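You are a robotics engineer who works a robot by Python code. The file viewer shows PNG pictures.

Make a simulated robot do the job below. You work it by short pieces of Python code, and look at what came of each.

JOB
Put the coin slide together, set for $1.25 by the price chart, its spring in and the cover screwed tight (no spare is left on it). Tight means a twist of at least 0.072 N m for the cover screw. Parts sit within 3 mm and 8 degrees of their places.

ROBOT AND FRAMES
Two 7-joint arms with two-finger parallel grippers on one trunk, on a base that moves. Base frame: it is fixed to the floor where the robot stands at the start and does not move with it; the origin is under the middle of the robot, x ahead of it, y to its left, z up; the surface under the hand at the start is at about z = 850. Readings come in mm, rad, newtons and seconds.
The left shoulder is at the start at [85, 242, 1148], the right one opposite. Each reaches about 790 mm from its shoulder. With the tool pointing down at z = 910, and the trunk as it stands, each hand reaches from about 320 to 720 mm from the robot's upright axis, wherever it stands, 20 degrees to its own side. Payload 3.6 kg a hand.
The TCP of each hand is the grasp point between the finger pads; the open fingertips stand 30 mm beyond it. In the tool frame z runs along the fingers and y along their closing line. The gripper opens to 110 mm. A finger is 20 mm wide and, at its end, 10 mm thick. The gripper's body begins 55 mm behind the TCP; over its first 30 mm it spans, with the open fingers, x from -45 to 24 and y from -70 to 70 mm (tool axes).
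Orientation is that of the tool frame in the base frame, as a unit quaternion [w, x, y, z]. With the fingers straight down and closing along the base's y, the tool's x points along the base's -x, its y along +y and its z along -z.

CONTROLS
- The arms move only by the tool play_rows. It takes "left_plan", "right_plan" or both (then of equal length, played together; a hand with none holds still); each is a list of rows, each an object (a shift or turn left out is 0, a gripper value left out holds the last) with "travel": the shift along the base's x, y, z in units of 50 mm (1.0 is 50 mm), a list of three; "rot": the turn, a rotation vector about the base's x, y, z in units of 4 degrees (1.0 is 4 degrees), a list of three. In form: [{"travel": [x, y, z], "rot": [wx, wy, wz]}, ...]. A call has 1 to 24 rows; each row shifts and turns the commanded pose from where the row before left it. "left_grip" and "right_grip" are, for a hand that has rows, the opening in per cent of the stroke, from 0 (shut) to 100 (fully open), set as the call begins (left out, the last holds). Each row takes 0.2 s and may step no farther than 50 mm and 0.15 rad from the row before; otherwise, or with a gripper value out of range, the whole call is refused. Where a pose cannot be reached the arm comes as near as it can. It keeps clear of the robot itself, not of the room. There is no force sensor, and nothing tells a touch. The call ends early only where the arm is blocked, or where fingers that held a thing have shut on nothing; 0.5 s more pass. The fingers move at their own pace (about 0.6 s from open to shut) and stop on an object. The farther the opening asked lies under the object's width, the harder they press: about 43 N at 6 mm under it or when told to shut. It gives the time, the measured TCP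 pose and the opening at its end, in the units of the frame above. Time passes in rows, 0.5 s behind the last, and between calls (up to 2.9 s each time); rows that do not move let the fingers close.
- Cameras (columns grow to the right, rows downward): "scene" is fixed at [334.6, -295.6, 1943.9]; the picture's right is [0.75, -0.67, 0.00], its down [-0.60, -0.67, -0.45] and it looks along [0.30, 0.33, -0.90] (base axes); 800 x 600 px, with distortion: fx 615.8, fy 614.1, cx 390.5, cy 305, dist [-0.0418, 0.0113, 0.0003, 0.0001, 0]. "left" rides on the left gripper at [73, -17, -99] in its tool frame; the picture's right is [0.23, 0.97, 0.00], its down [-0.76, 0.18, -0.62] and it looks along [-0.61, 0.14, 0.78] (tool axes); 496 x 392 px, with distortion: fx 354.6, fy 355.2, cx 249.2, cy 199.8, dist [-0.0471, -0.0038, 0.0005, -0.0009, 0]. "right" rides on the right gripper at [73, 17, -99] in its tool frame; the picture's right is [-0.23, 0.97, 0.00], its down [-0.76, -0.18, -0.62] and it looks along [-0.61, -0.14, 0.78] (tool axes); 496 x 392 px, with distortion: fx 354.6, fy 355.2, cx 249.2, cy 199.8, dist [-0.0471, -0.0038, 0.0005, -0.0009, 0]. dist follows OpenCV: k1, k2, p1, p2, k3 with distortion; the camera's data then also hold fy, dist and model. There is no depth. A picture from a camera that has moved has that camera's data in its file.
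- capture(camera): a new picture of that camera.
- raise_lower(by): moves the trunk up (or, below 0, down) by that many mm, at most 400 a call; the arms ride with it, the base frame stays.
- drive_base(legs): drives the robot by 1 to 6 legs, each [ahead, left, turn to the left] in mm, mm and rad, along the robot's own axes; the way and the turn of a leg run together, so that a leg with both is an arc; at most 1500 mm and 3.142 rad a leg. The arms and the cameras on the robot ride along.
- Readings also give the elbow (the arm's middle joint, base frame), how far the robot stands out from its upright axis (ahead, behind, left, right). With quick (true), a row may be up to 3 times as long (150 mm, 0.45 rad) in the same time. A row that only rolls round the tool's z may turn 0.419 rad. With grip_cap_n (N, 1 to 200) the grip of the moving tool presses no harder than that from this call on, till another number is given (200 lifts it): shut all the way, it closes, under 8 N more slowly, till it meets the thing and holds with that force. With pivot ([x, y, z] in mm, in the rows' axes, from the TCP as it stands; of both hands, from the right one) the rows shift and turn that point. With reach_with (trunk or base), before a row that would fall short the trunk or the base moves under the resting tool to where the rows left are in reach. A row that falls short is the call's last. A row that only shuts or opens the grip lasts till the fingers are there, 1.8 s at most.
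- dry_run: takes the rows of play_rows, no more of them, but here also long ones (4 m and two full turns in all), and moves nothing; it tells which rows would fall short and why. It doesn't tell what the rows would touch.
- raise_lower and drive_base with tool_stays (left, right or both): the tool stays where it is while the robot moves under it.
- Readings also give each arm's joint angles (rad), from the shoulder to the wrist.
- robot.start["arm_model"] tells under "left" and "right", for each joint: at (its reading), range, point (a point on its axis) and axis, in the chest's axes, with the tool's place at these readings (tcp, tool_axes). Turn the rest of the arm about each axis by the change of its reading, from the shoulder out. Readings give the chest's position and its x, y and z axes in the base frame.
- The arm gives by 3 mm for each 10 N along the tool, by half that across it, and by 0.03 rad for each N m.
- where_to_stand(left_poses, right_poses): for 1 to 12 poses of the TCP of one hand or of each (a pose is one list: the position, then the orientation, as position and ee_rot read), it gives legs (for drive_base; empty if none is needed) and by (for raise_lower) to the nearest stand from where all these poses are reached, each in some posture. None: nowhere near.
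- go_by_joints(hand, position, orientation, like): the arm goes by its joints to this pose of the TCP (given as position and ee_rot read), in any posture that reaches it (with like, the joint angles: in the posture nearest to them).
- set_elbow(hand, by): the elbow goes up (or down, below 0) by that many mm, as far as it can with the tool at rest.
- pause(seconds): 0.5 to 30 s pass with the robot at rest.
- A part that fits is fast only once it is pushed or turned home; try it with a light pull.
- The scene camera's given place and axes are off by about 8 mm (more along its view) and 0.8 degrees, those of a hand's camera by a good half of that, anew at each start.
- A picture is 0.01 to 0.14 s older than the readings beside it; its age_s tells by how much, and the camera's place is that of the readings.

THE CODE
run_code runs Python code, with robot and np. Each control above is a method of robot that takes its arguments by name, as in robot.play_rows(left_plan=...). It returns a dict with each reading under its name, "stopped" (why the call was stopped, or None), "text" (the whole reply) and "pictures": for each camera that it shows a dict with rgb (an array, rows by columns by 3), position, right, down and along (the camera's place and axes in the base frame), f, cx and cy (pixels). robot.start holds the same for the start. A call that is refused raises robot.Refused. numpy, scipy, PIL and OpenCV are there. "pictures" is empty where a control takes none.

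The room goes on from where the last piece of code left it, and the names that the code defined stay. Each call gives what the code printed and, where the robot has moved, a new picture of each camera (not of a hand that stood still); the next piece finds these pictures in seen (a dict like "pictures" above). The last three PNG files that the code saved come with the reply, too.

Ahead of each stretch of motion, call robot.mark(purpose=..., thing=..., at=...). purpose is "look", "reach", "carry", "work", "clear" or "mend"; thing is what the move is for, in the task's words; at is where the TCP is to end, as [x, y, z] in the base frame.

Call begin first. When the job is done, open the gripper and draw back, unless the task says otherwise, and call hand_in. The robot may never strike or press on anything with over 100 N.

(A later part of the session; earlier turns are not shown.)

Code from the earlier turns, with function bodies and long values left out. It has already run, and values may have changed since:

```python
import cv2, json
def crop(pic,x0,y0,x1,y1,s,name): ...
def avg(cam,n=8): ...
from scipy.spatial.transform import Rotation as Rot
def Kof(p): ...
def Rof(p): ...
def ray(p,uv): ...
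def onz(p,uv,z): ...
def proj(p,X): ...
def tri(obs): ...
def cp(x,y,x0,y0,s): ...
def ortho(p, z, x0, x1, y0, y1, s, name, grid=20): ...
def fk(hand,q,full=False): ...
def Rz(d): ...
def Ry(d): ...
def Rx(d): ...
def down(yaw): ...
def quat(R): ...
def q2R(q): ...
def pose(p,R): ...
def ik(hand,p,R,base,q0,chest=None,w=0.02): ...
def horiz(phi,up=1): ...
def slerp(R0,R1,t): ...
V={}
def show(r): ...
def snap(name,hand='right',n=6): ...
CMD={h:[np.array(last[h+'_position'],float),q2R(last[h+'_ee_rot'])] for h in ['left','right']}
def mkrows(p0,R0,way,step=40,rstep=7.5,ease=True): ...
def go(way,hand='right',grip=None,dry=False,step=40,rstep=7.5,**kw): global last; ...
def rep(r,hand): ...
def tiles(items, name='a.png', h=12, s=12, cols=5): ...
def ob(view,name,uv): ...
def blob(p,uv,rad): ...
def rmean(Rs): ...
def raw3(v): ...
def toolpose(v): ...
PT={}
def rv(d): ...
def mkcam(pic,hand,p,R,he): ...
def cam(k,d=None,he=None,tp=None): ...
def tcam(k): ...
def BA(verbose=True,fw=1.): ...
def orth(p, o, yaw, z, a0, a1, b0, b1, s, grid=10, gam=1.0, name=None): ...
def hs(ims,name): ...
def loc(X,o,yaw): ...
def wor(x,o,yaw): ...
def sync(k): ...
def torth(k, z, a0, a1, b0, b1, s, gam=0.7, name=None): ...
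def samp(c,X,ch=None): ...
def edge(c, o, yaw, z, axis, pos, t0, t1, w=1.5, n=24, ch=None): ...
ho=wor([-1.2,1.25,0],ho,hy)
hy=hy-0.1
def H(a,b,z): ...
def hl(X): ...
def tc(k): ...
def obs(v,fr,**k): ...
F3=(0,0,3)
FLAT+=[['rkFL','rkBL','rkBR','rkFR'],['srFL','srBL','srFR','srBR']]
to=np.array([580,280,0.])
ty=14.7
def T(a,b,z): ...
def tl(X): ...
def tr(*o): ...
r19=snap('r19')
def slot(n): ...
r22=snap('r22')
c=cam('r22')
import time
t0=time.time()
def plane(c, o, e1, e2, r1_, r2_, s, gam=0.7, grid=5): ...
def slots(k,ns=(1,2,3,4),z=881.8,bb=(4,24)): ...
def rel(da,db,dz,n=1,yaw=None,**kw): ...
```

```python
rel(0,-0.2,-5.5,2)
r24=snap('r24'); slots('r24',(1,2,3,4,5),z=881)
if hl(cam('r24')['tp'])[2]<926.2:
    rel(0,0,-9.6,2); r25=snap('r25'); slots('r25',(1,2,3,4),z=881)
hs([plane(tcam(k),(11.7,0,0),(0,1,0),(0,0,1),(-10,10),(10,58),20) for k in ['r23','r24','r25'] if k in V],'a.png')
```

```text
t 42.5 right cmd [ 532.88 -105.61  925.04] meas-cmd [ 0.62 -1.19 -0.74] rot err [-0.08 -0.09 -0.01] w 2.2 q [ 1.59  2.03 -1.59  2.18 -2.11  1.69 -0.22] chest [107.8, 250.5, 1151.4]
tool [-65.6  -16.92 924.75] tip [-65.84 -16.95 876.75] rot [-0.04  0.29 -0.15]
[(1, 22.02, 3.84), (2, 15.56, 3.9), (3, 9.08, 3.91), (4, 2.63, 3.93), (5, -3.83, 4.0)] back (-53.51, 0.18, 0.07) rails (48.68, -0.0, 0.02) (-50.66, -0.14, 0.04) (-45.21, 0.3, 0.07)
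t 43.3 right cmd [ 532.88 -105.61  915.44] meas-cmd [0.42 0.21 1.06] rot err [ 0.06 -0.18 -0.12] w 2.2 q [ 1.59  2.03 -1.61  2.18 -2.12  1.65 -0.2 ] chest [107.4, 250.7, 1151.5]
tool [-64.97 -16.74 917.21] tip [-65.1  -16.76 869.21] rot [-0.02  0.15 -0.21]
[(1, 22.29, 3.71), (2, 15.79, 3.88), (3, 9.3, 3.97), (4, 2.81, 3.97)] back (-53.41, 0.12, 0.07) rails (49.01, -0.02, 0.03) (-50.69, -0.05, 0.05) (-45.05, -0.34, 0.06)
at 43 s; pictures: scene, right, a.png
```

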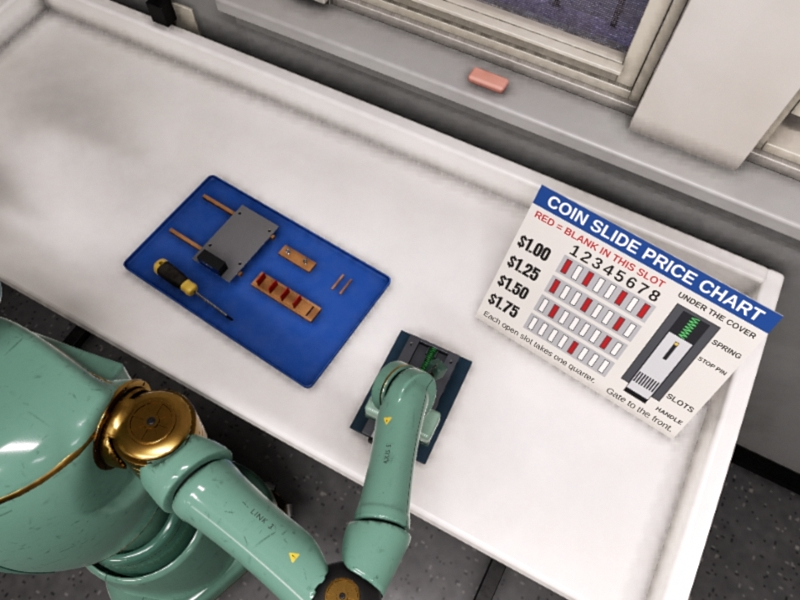

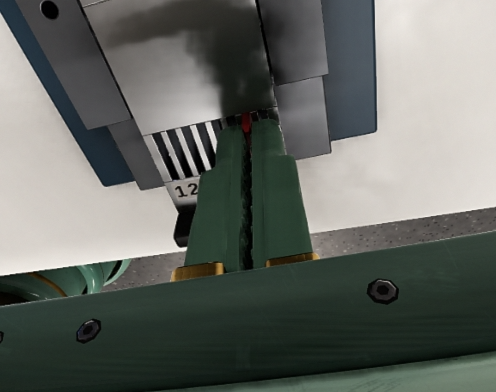

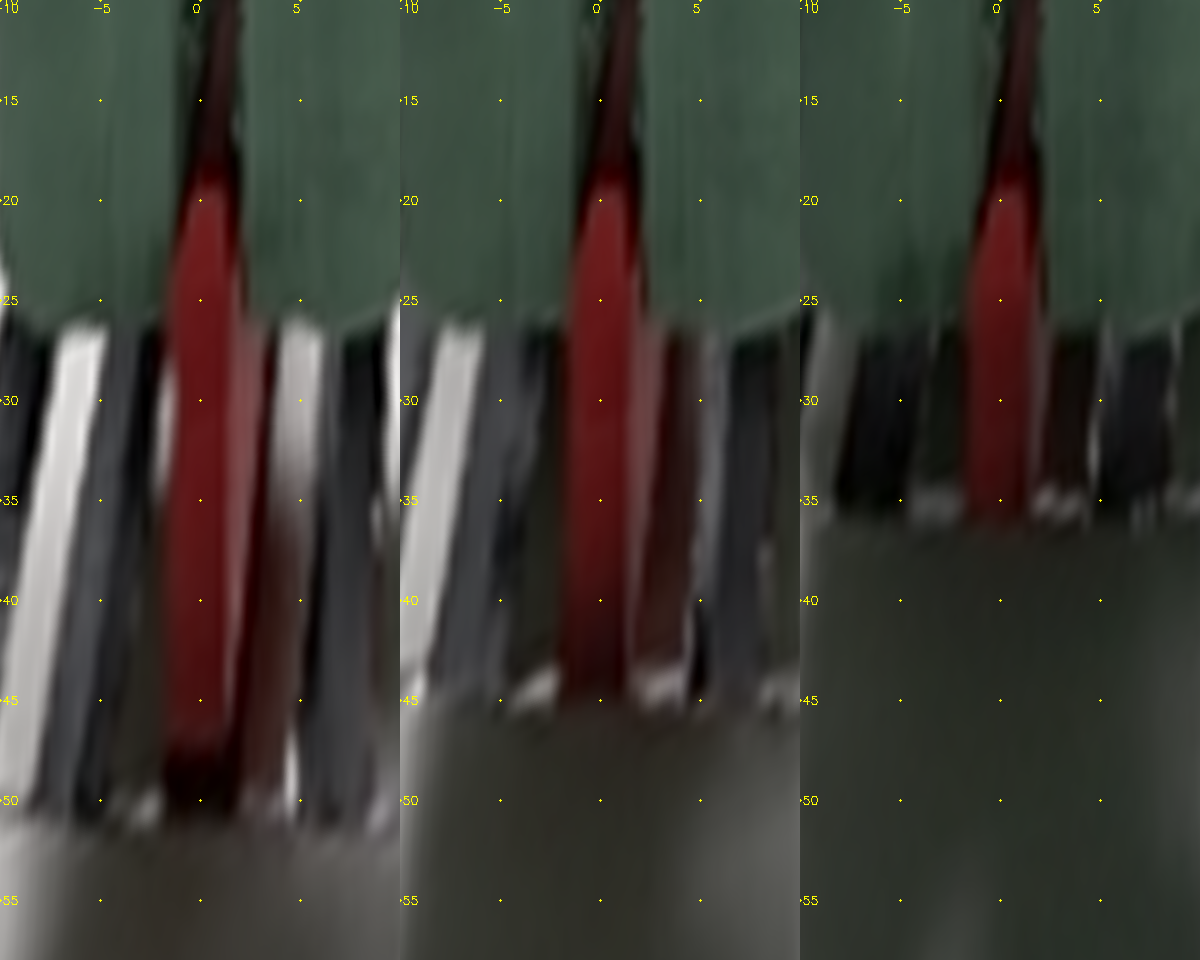

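```python
def release_and_hover(b,name):
    robot.mark(purpose='clear',thing='blank',at=list(CMD['right'][0]+[0,0,22]))
    p=CMD['right'][0]
    go([(p+[0,0,1.0],None,2),(p+[0,0,22],None,1)],grip=9.5)
    snap(name+'_rel')
    robot.mark(purpose='reach',thing='blank',at=list(T(-34,b,902.5)))
    go([(T(-34,b-14,930),down(ty-180)),(T(-34,b,913),None,2)],step=45)
    snap(name); c=cam(name); print(tl(c['tp']))
    hs([orth(c,to,ty,z,-60,-10,b-22,b+38,11,gam=.7) for z in [860,879.1]],'b.png')
    crop(V[name+'_rel']['pic'],120,20,380,220,4,'c.png')
release_and_hover(-47,'r26')
```

```text
t 44.7 right cmd [ 532.88 -105.61  937.44] meas-cmd [ 0.72  0.91 -1.44] rot err [ 0.06 -0.18 -0.12] w 9.7 q [ 1.58  2.04 -1.53  2.19 -2.1   1.72 -0.24] chest [108.0, 250.4, 1151.4]
t 47.3 right cmd [559.04 225.91 913.  ] meas-cmd [ 0.26 -0.41 -0.6 ] rot err [ 0.26 -0.2   0.23] w 9.7 q [ 1.59  0.98 -1.53  2.05 -2.28  1.85  0.75] chest [107.3, 248.3, 1151.4]
[-34.09 -47.15 912.32]
at 47 s; pictures: scene, right, b.png, c.png
```

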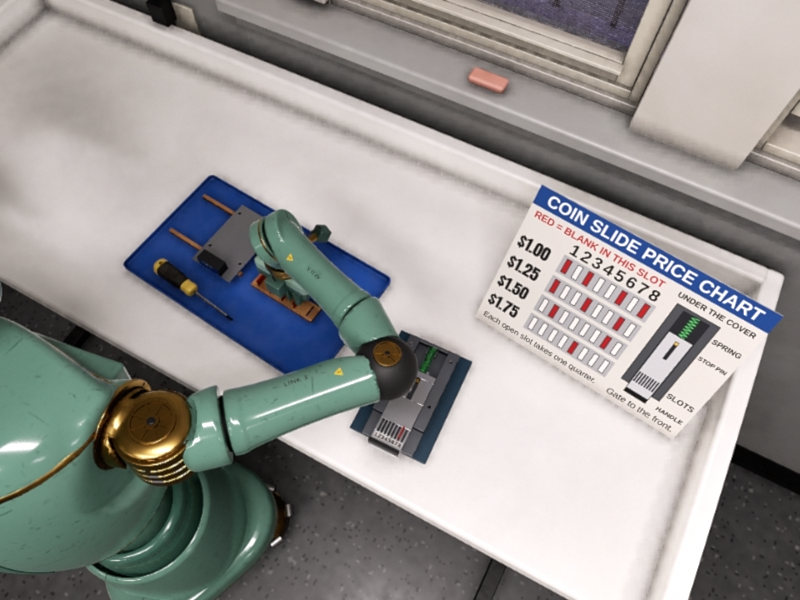

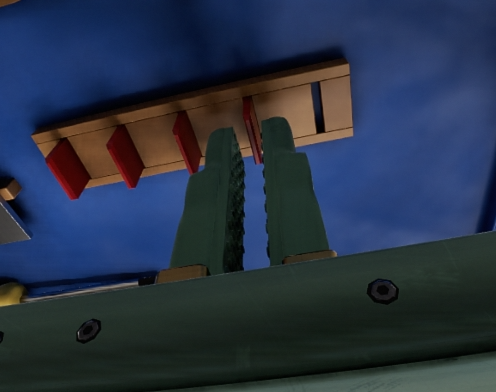

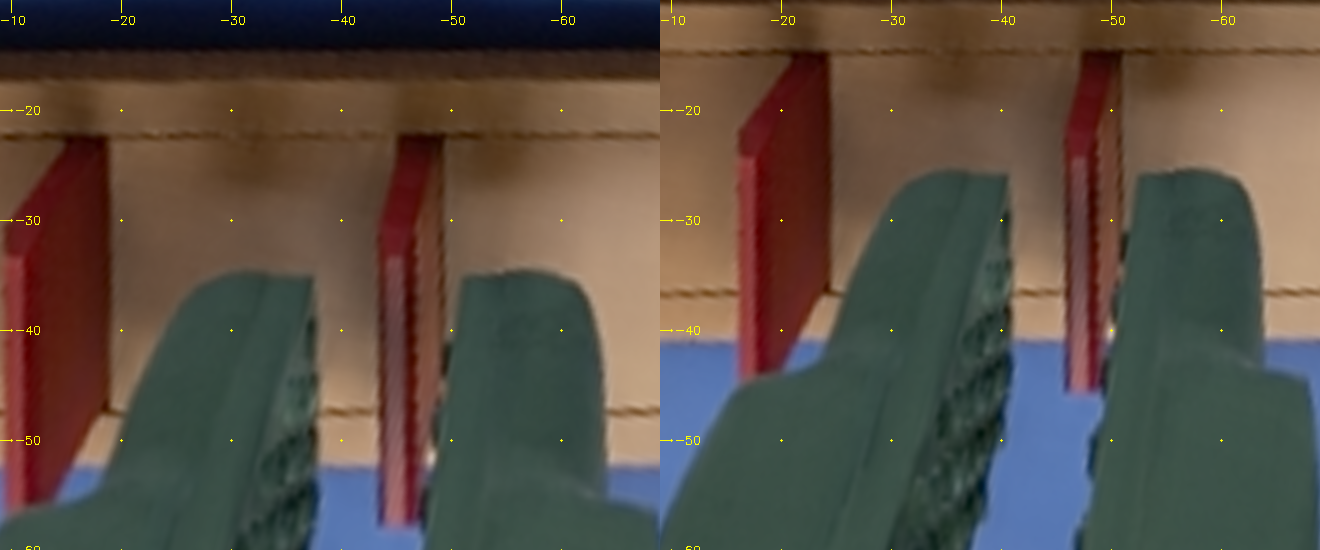

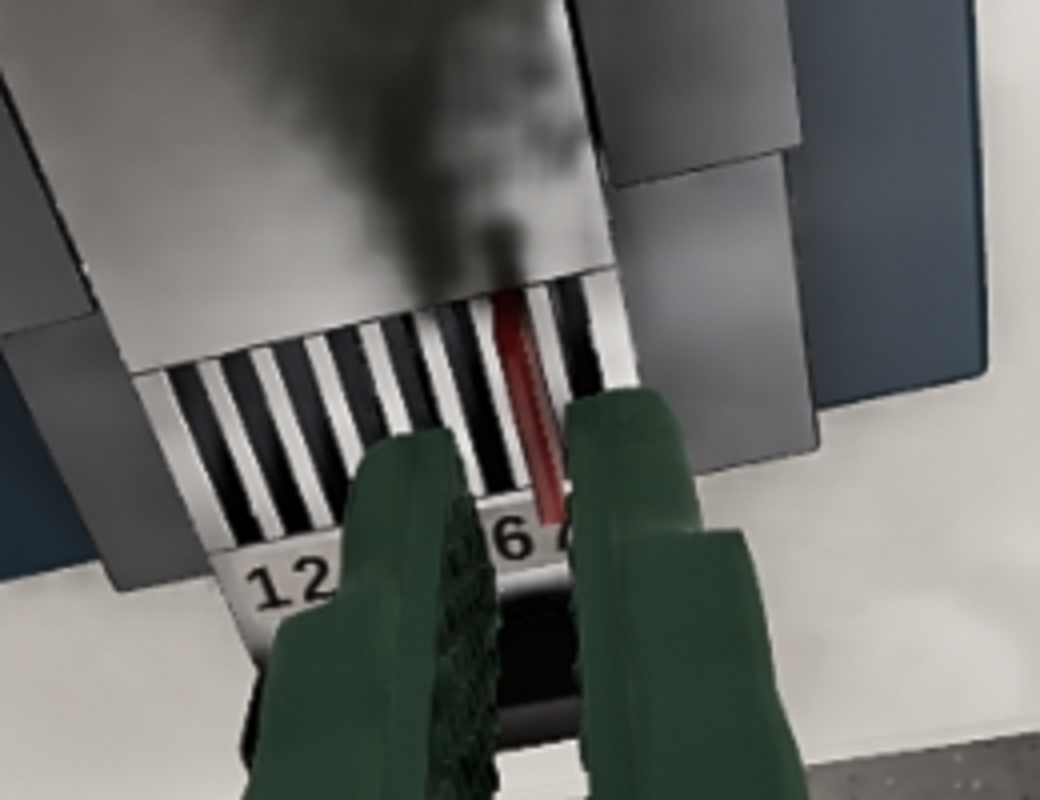

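```python
def fetch(view,a,b,n,name):
    sync(view)
    go([(T(a,b,902.5),down(ty-180),2)])
    go([(CMD['right'][0],None,1)],grip=0)
    robot.mark(purpose='carry',thing='blank for slot %d'%n,at=list(H(-65.7,slot(n),917)))
    go([(T(a,b,912),None,2),(T(a,b-7,940),None,1),(H(-65.7,slot(n)+14,944),down(hy-180)),(H(-65.7,slot(n)+.6,933),None,2)],step=45)
    snap(name); slots(name,[m for m in (1,2,3,4,5,6,8) if m!=n and not(n==1 and m==4)],z=881,bb=(10,24) if n!=1 else (-12,0))
    hs([plane(tcam(k),(11.7,0,0),(0,1,0),(0,0,1),(-10,10),(10,60),20) for k in ['r23',name]],'a.png')
    orth(cam(name),ho,hy,881,-100,-30,-55,55,13,gam=.7,name='b.png')
fetch('r26',-34.8,-47.2,4,'r27')
```

```text
sync r26 actual-cmd [-0.04 -0.17 -0.68] [ 0.21 -0.17  0.27]
t 48.3 right cmd [558.32 225.51 902.5 ] meas-cmd [-0.02  0.59  0.4 ] rot err [-0.24  0.08 -0.34] w 9.7 q [ 1.58  0.97 -1.54  2.04 -2.29  1.84  0.76] chest [107.3, 248.4, 1151.4]
t 48.8 right cmd [558.32 225.51 902.5 ] meas-cmd [0.38 0.89 0.9 ] rot err [-0.24  0.08 -0.34] w 1.7 q [ 1.58  0.97 -1.54  2.04 -2.29  1.84  0.76] chest [107.1, 248.5, 1151.4]
t 51.7 right cmd [525.17 -86.65 933.  ] meas-cmd [-0.87  1.05  2.7 ] rot err [-0.38  0.16 -0.49] w 1.7 q [ 1.63  2.02 -1.58  2.25 -2.14  1.75 -0.17] chest [106.9, 248.1, 1151.8]
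tool [-65.5    4.3  934.59] tip [-65.71   4.08 886.59] rot [-0.27  0.25 -0.49]
[(1, 23.24, 3.98), (2, 16.79, 3.95), (3, 10.37, 3.9), (5, -2.61, 3.94), (6, -9.08, 4.05), (8, -22.07, 4.04)] back (-52.58, 0.21, 0.05) rails (49.85, -0.05, 0.03) (-49.46, 0.36, 0.05) (-43.74, -0.28, 0.06)
at 52 s; pictures: scene, right, a.png, b.png
```

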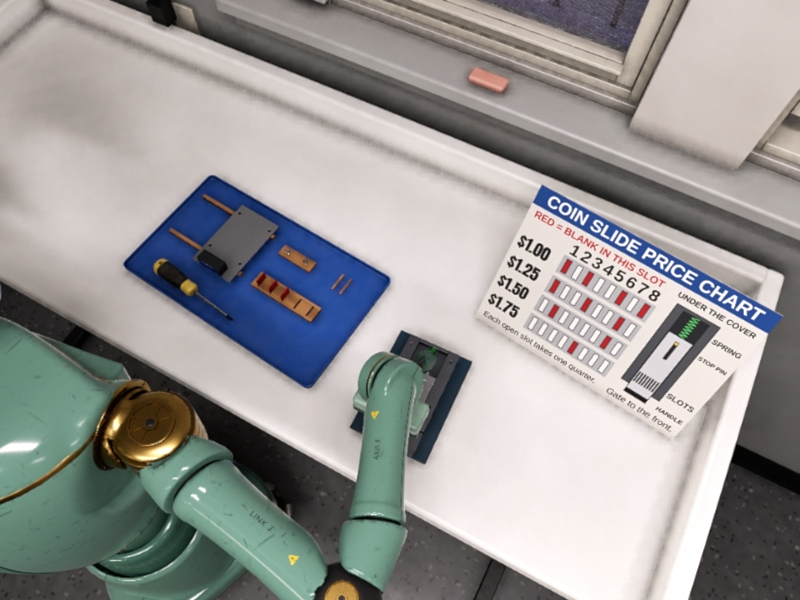

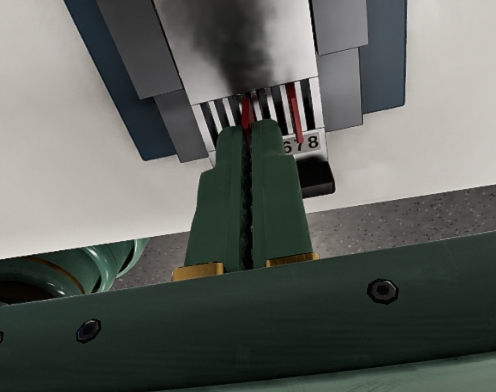

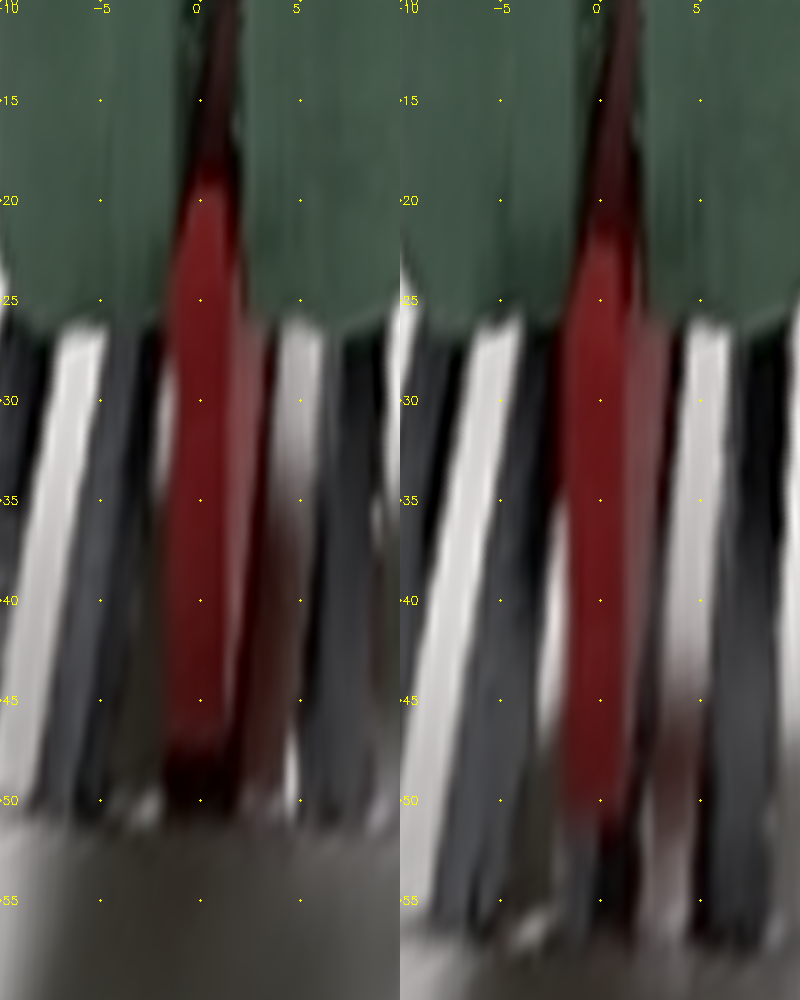

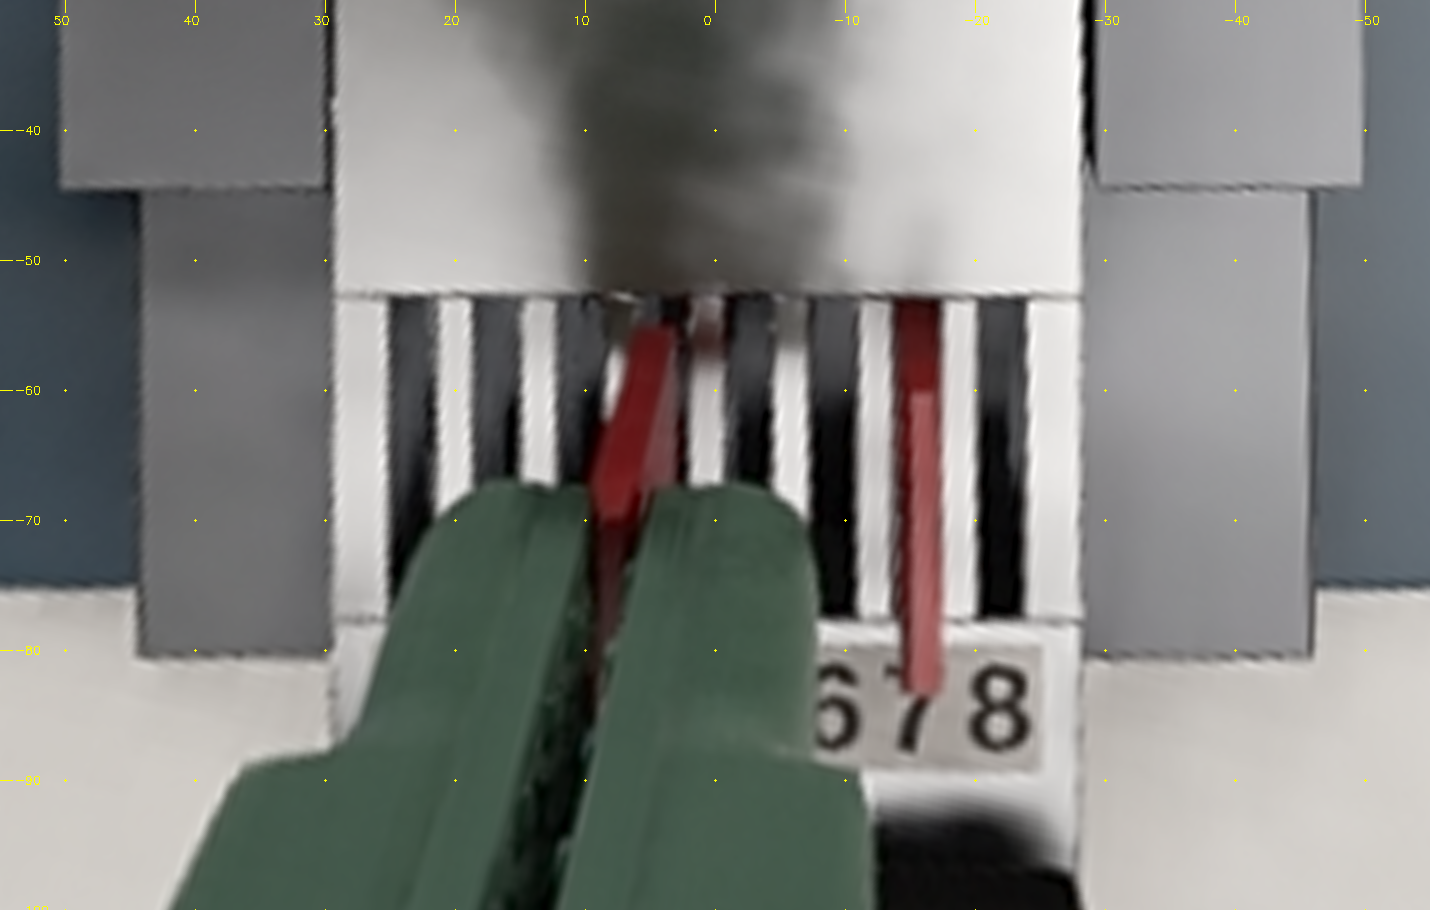

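```python
def insert(view,da,db,name,ns,bb):
    sync(view); c=cam(view); tip=hl(c['tp']+c['tR']@[0,0,48])
    go([(H(tip[0]+da,tip[1]+db,932.6),slerp(c['tR'],down(hy-180),.7),1),(H(tip[0]+da,tip[1]+db,926),None,2)])
    snap(name+'a'); slots(name+'a',ns,z=881,bb=bb)
    if hl(cam(name+'a')['tp'])[2]<927.3:
        rel(0,0,-9.4,2); snap(name+'b'); slots(name+'b',ns,z=881,bb=bb)
    hs([plane(tcam(k),(11.7,0,0),(0,1,0),(0,0,1),(-10,10),(10,58),20) for k in [view,name+'a',name+'b'] if k in V],'a.png')
insert('r27',0.4,-0.25,'r28',(1,8),(10,24))
```

```text
sync r27 actual-cmd [0.01 0.49 1.59] [-0.34  0.13 -0.49]
t 52.7 right cmd [525.54 -86.52 926.  ] meas-cmd [ 0.06  0.32 -0.4 ] rot err [ 0.21 -0.02  0.13] w 1.7 q [ 1.63  2.02 -1.61  2.24 -2.14  1.7  -0.15] chest [107.3, 248.2, 1151.7]
tool [-65.46   4.21 925.79] tip [-65.44   4.23 877.79] rot [ 0.03 -0.02 -0.08]
[(1, 23.41, 3.94), (8, -22.05, 3.93)] back (-52.59, 0.03, 0.07) rails (49.98, -0.03, 0.04) (-49.62, -0.31, 0.05) (-44.91, -0.1, 0.06)
t 53.4 right cmd [525.54 -86.52 916.6 ] meas-cmd [-0.94 -0.58  1.6 ] rot err [ 0.24 -0.13  0.24] w 1.7 q [ 1.62  2.02 -1.64  2.24 -2.15  1.67 -0.14] chest [106.5, 249.1, 1151.2]
tool [-65.82   3.47 917.5 ] tip [-65.72   3.44 869.5 ] rot [-0.04 -0.12 -0.04]
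[(1, 22.66, 3.93), (8, -22.76, 4.04)] back (-52.81, -0.2, 0.25) rails (49.17, -0.1, 0.11) (-50.37, 0.21, 0.05) (-45.51, -0.04, 0.07)
at 53 s; pictures: scene, right, a.png
```

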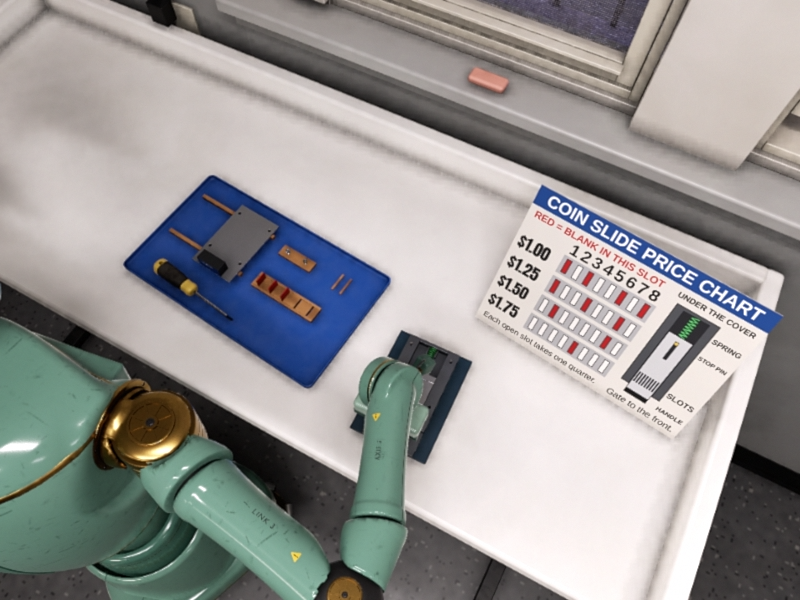

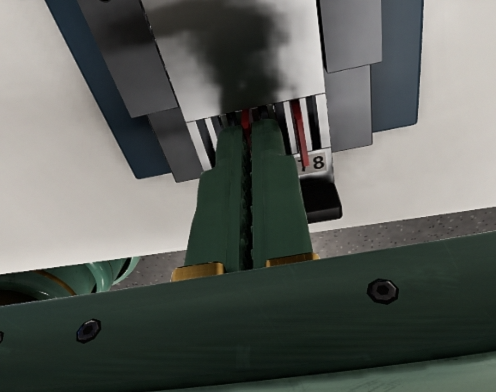

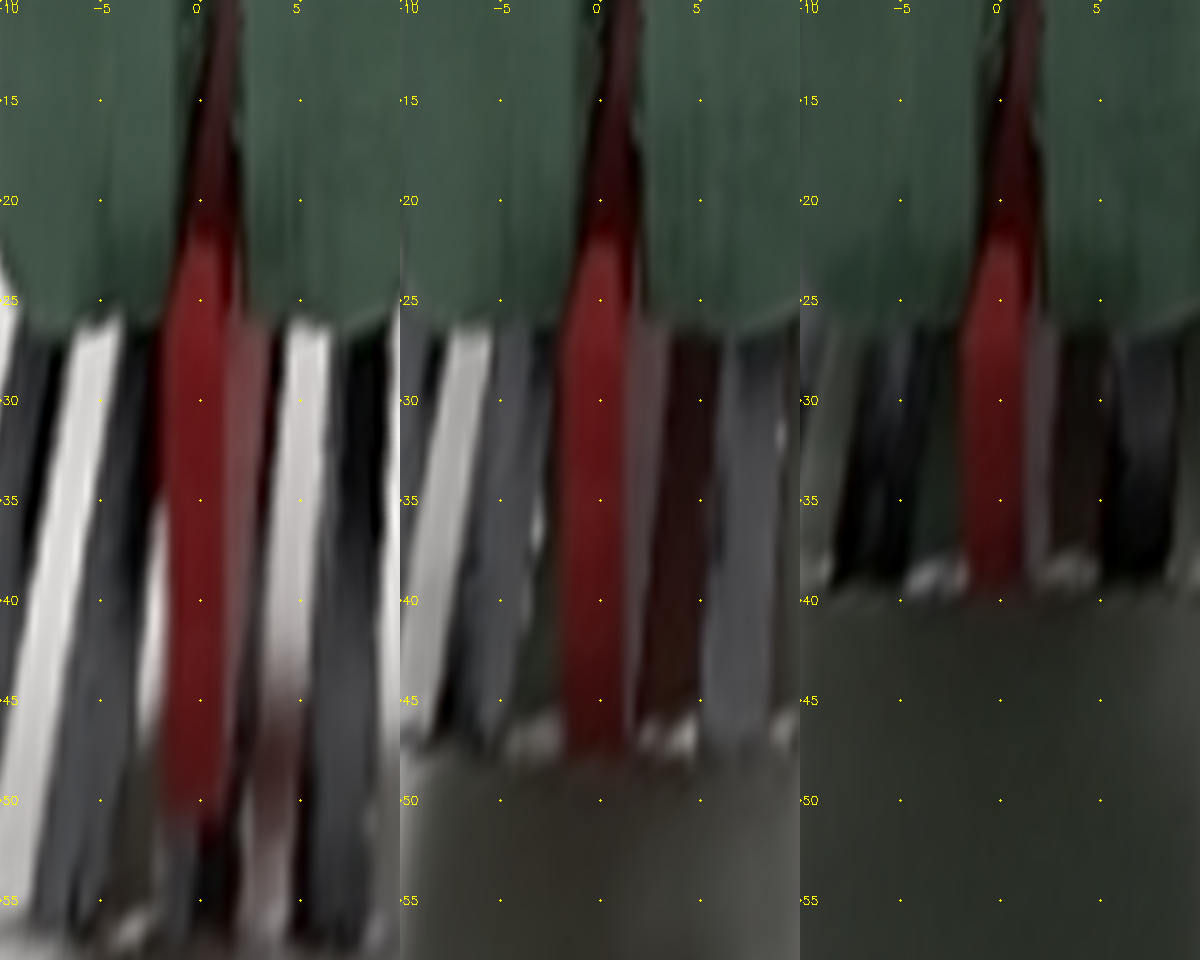

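```python
release_and_hover(-17.2,'r29')
```

```text
t 54.8 right cmd [525.54 -86.52 938.6 ] meas-cmd [-0.64 -0.78 -0.8 ] rot err [ 0.24 -0.13  0.24] w 9.9 q [ 1.61  2.03 -1.55  2.25 -2.13  1.74 -0.17] chest [106.8, 250.6, 1152.4]
t 57.4 right cmd [551.48 254.74 913.  ] meas-cmd [-1.48 -0.24  0.4 ] rot err [ 0.36 -0.07  0.  ] w 9.9 q [ 1.62  0.89 -1.55  2.02 -2.27  1.84  0.81] chest [106.8, 250.8, 1151.9]
[-34.71 -16.84 913.08]
at 57 s; pictures: scene, right, b.png, c.png
```

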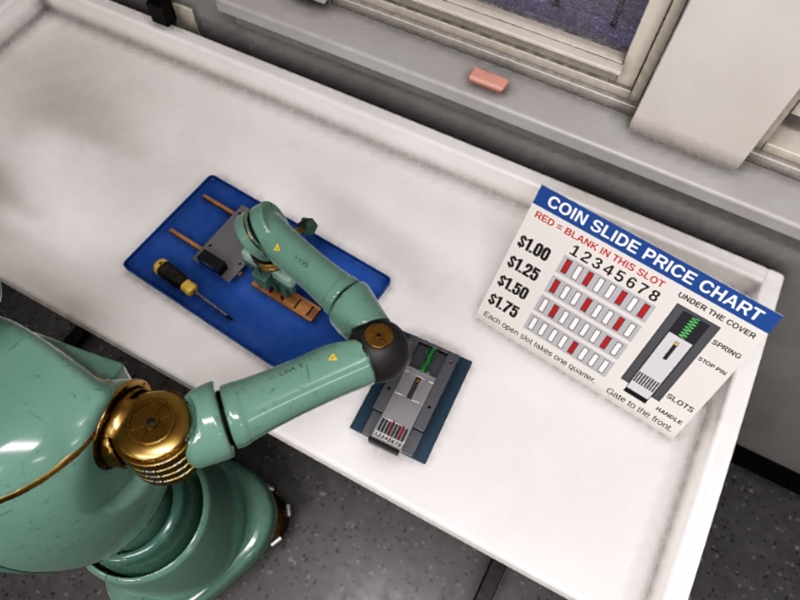

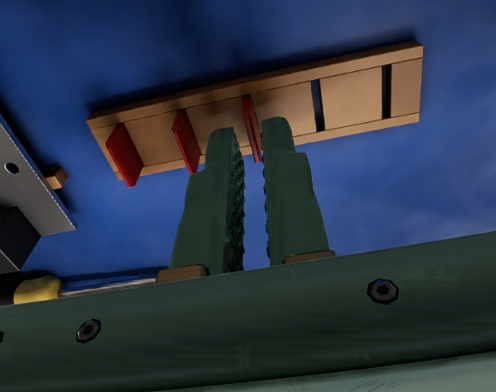

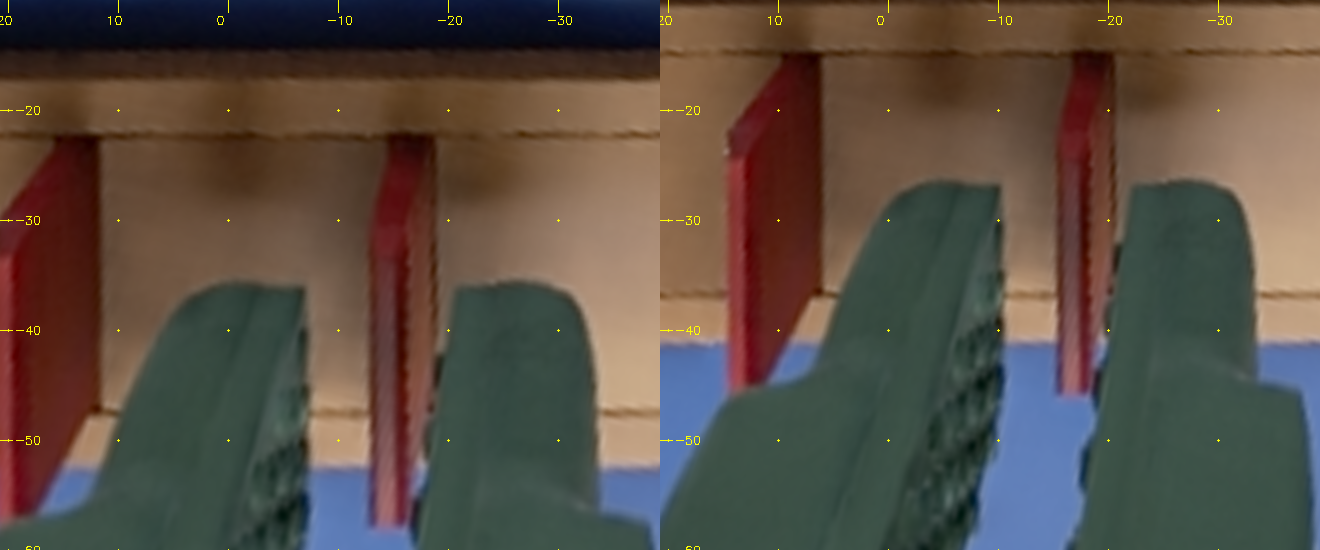

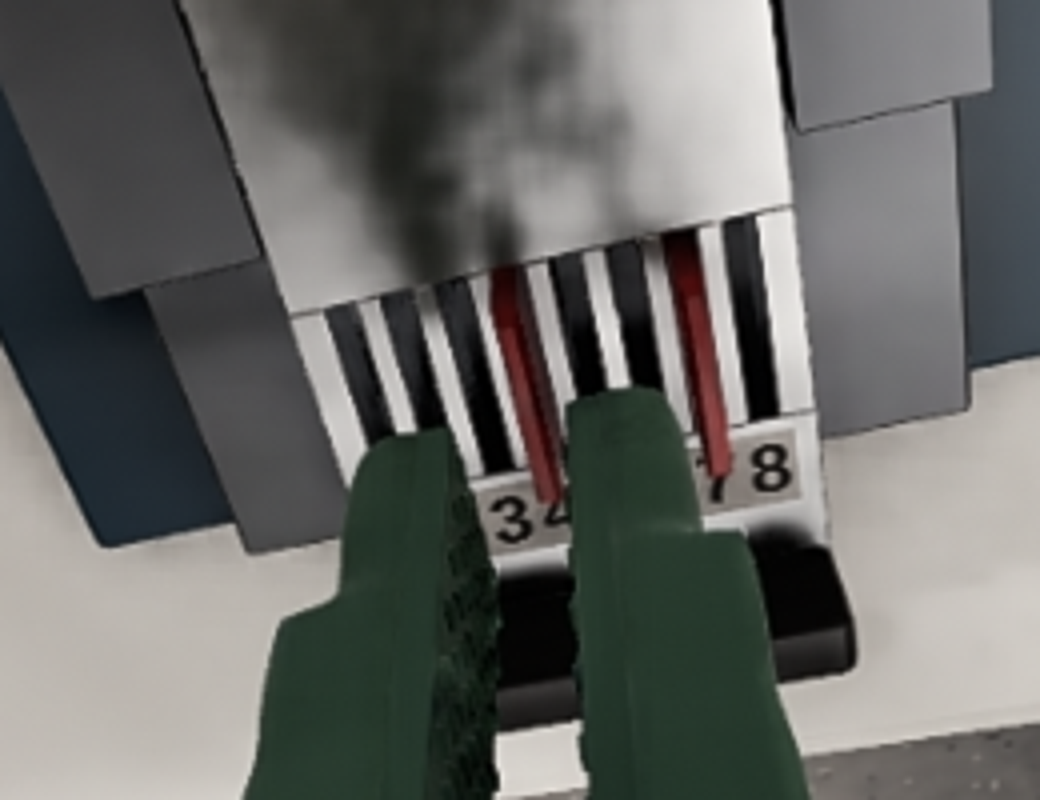

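```python
fetch('r29',-34.8,-16.9,1,'r30')
```

```text
sync r29 actual-cmd [-0.78  0.17  0.08] [ 0.34 -0.13  0.11]
t 58.2 right cmd [550.63 254.82 902.5 ] meas-cmd [ 0.27 -1.22  1.2 ] rot err [-0.34 -0.04  0.12] w 9.9 q [ 1.6   0.88 -1.57  2.01 -2.29  1.83  0.82] chest [106.9, 250.9, 1151.9]
t 58.7 right cmd [550.63 254.82 902.5 ] meas-cmd [ 0.57  0.08 -1.4 ] rot err [-0.34 -0.04  0.23] w 1.9 q [ 1.6   0.88 -1.57  2.   -2.29  1.83  0.82] chest [106.9, 251.0, 1151.9]
t 61.6 right cmd [517.81 -68.59 933.  ] meas-cmd [ 1.29 -0.41 -0.4 ] rot err [-0.2  -0.16  0.2 ] w 2.0 q [ 1.67  2.   -1.62  2.3  -2.18  1.76 -0.11] chest [105.7, 249.1, 1154.1]
tool [-65.39  22.42 932.76] tip [-65.34  22.18 884.76] rot [-0.28 -0.07  0.23]
[(2, 16.39, 3.37), (3, 10.13, 3.93), (5, -2.79, 3.96), (6, -9.29, 4.07), (8, -22.2, 3.85)] back (-52.52, 0.3, 0.59) rails (49.66, -0.09, 0.04) (-49.71, 0.27, 0.05) (-44.29, -0.48, 0.07)
at 62 s; pictures: scene, right, a.png, b.png
```

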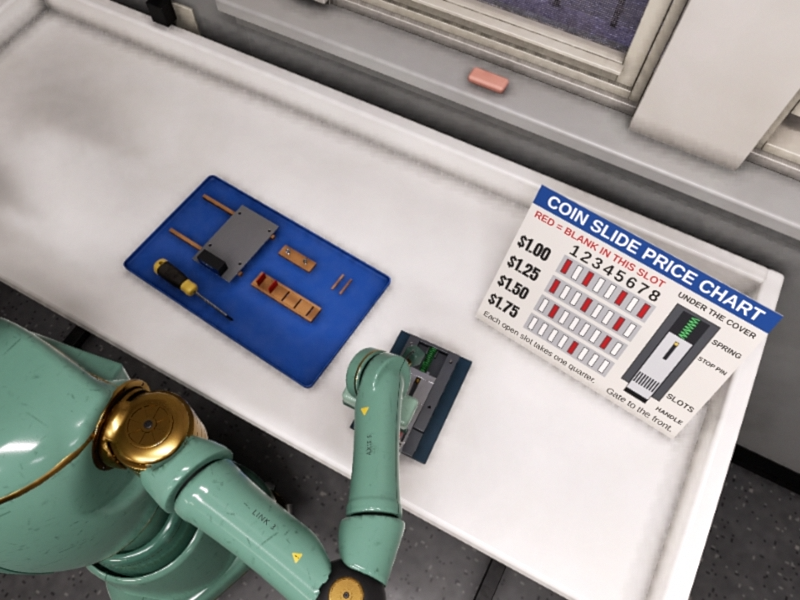

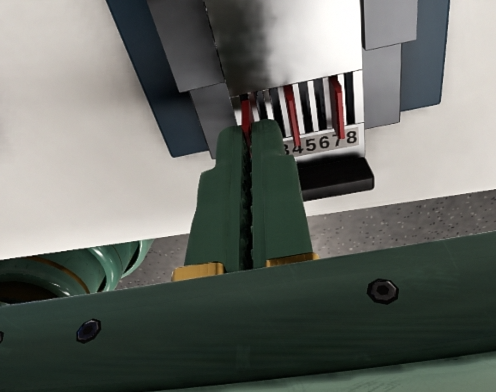

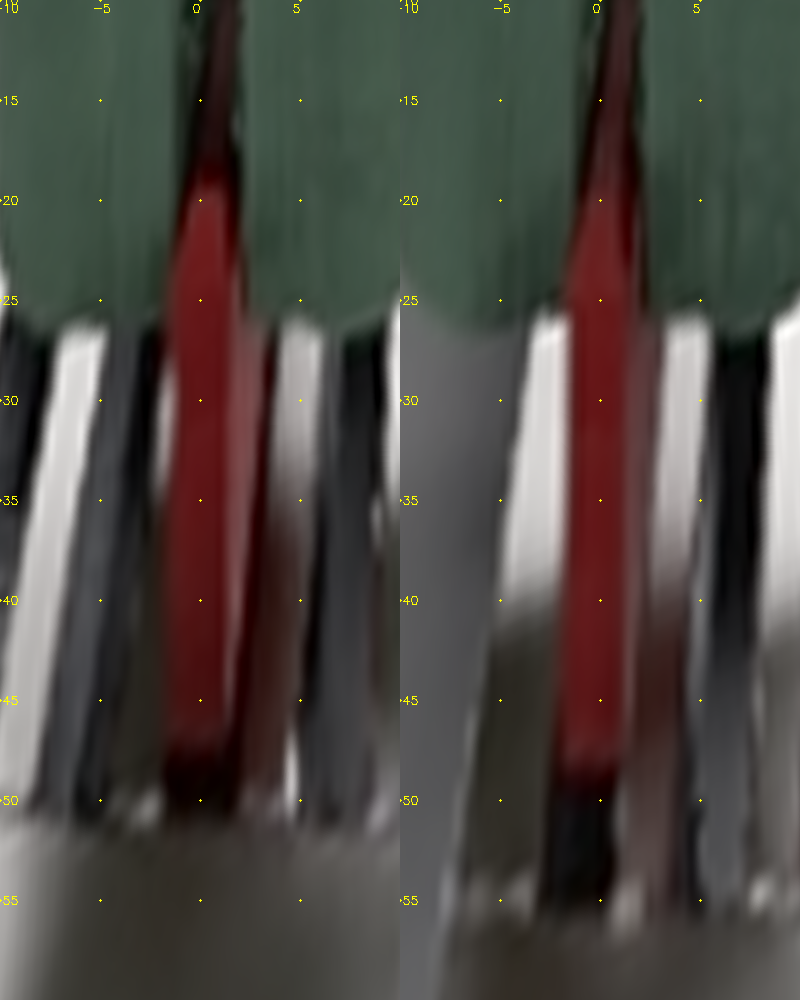

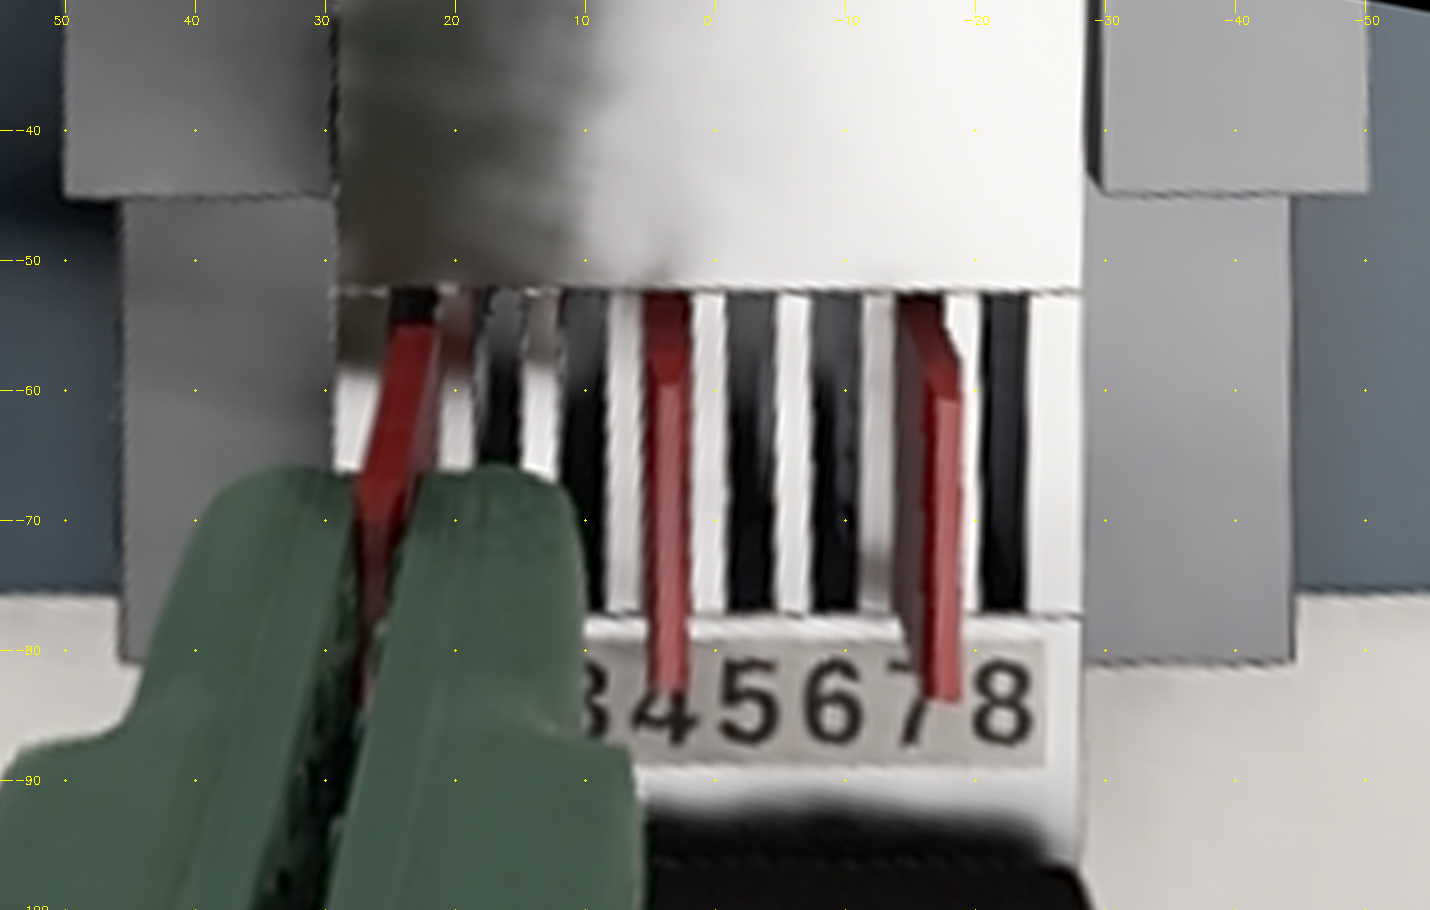

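```python
sync('r30'); c=cam('r30'); tip=hl(c['tp']+c['tR']@[0,0,48])
go([(H(tip[0]+.7,tip[1]+.45,932.2),slerp(c['tR'],down(hy-180),.5),1),(H(tip[0]+.7,tip[1]+.45,926),None,2)])
snap('r31a'); slots('r31a',(5,6,8),z=881,bb=(-28,-18))
if hl(cam('r31a')['tp'])[2]<927.3:
    rel(-0.9,0,-10.2,2); snap('r31b'); slots('r31b',(5,6,8),z=881,bb=(-28,-18))
hs([plane(tcam(k),(11.7,0,0),(0,1,0),(0,0,1),(-10,10),(10,58),20) for k in ['r30','r31a','r31b'] if k in V],'a.png')
```

```text
sync r30 actual-cmd [ 0.63 -0.74 -0.24] [-0.24 -0.17  0.23]
t 62.7 right cmd [519.06 -68.85 926.  ] meas-cmd [-0.56 -0.45 -0.1 ] rot err [0.07 0.31 0.09] w 2.0 q [ 1.67  1.99 -1.65  2.29 -2.17  1.73 -0.1 ] chest [105.8, 249.1, 1154.1]
tool [-64.85  22.54 925.64] tip [-65.    22.61 877.64] rot [0.08 0.18 0.25]
[(5, -3.33, 3.99), (6, -9.86, 4.08), (8, -22.74, 3.87)] back (-52.88, 0.66, 0.22) rails (49.05, -0.06, 0.52) (-50.25, 0.42, 0.06) (-44.23, -0.34, 0.07)
t 63.5 right cmd [518.23 -69.19 915.8 ] meas-cmd [-0.93  0.99  1.2 ] rot err [0.12 0.08 0.09] w 2.0 q [ 1.66  1.99 -1.68  2.29 -2.18  1.69 -0.07] chest [105.8, 249.0, 1154.1]
tool [-65.61  23.63 916.06] tip [-65.66  23.62 868.06] rot [-0.01  0.06  0.24]
[(5, -2.56, 4.1), (6, -9.07, 4.03), (8, -22.04, 3.95)] back (-52.49, 0.04, 0.04) rails (50.07, 0.3, 0.33) (-49.57, 0.43, 0.06) (-44.49, -0.64, 0.07)
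at 63 s; pictures: scene, right, a.png
```

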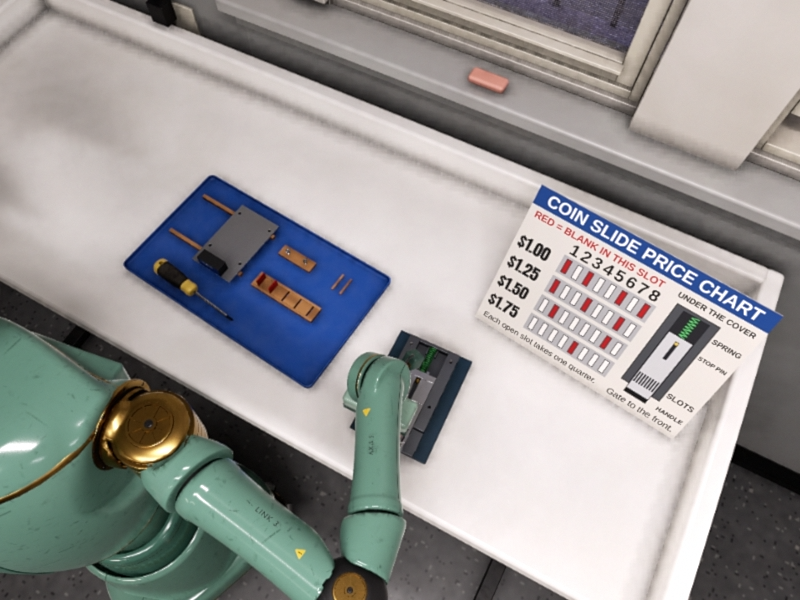

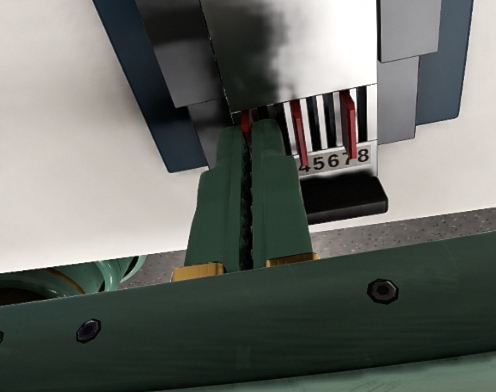

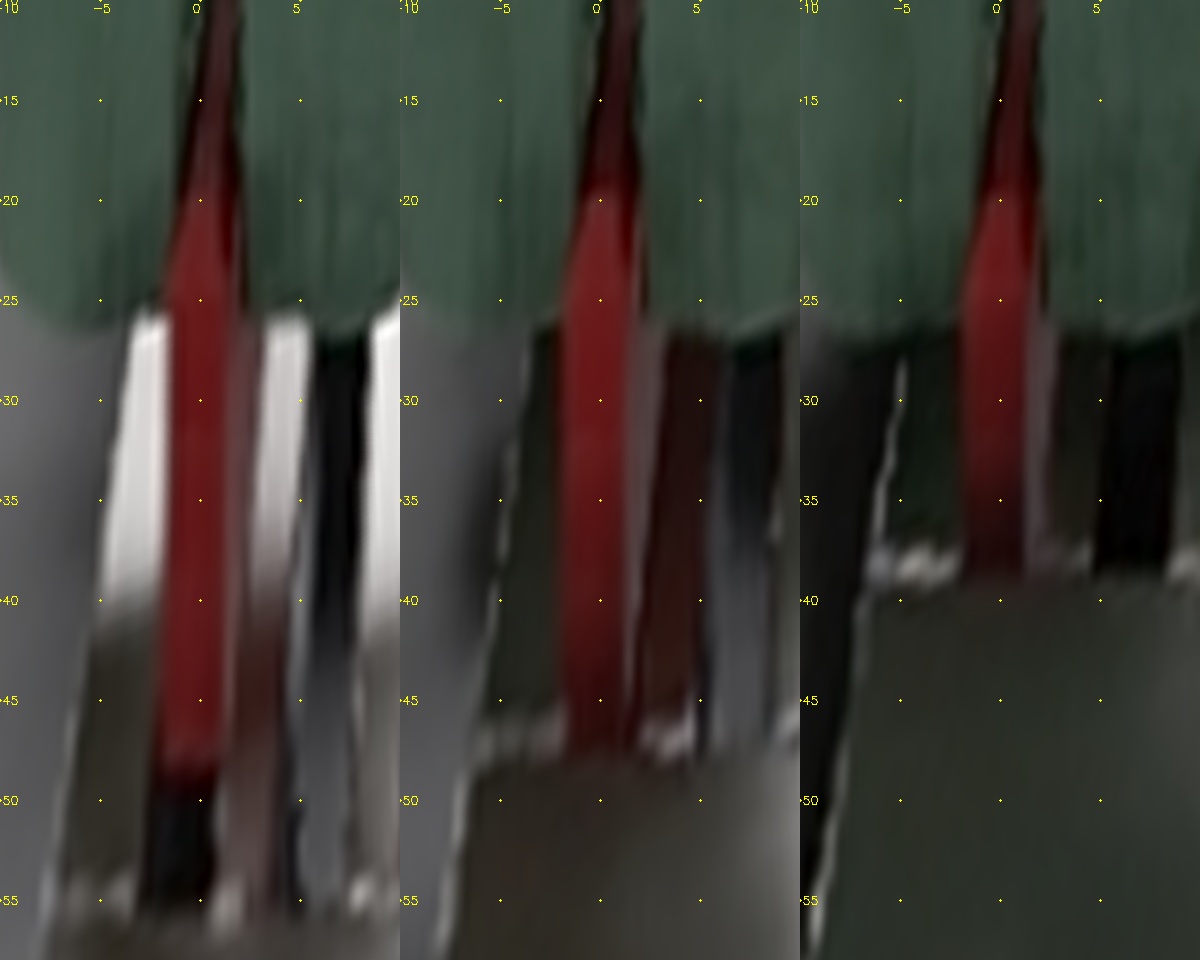

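```python
co=(PT['cFL']+PT['cFR'])/2; d=(PT['cBL']+PT['cBR'])/2-co; cy=np.degrees(np.arctan2(d[1],d[0])); print(co,cy)
def Cw(a,b,z): return wor([a,b,z],co,cy)
def cl(X): return loc(X,co,cy)
for n in FLAT[0]+FLAT[2]: print(n,cl(PT[n]))
p=CMD['right'][0]
robot.mark(purpose='clear',thing='blank',at=list(p+[0,0,22]))
go([(p+[0,0,1.0],None,2),(p+[0,0,22],None,1)],grip=9.5)
snap('r32'); crop(V['r32']['pic'],120,20,420,220,4,'c.png')
robot.mark(purpose='reach',thing='cover',at=list(Cw(-33.3,0,903)))
go([(Cw(-33.3,-14,942),down(cy-180)),(Cw(-33.3,0,929),None,2)],grip=68,step=45)
r33=snap('r33'); c=cam('r33'); print(cl(c['tp'])); crop(r33,0,0,496,310,3,'a.png')
hs([orth(c,co,cy,z,-60,30,-55,55,7,gam=.7) for z in [866.3,891.8]],'b.png')
```

```text
[515.23 410.97 866.66] 14.732898282393553
cFL [  0.01  39.96 866.66]
cFR [ -0.01 -39.96 866.67]
cBL [ 95.01  40.11 866.67]
cBR [ 94.81 -40.11 866.69]
corFL [-44.41  49.86 866.72]
corFR [-43.93 -49.85 866.69]
corBL [114.8   50.22 866.68]
corBR [114.51 -50.26 866.69]
gateBL [-21.89  27.14 892.04]
gateBR [-21.27 -27.33 891.92]
gateFL [-44.53  27.5  891.94]
t 64.8 right cmd [518.23 -69.19 937.8 ] meas-cmd [-0.53  0.09  0.8 ] rot err [0.21 0.22 0.09] w 9.9 q [ 1.67  2.   -1.59  2.3  -2.16  1.78 -0.13] chest [107.3, 249.4, 1150.5]
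t 68.0 right cmd [483.02 402.5  929.  ] meas-cmd [0.18 0.1  0.  ] rot err [-0.11 -0.01 -0.03] w 68.4 q [ 1.68  0.39 -1.57  1.76 -2.25  1.9   1.04] chest [107.3, 249.3, 1150.3]
[-33.38  -0.13 929.49]
at 68 s; pictures: scene, right, c.png, a.png, b.png
```

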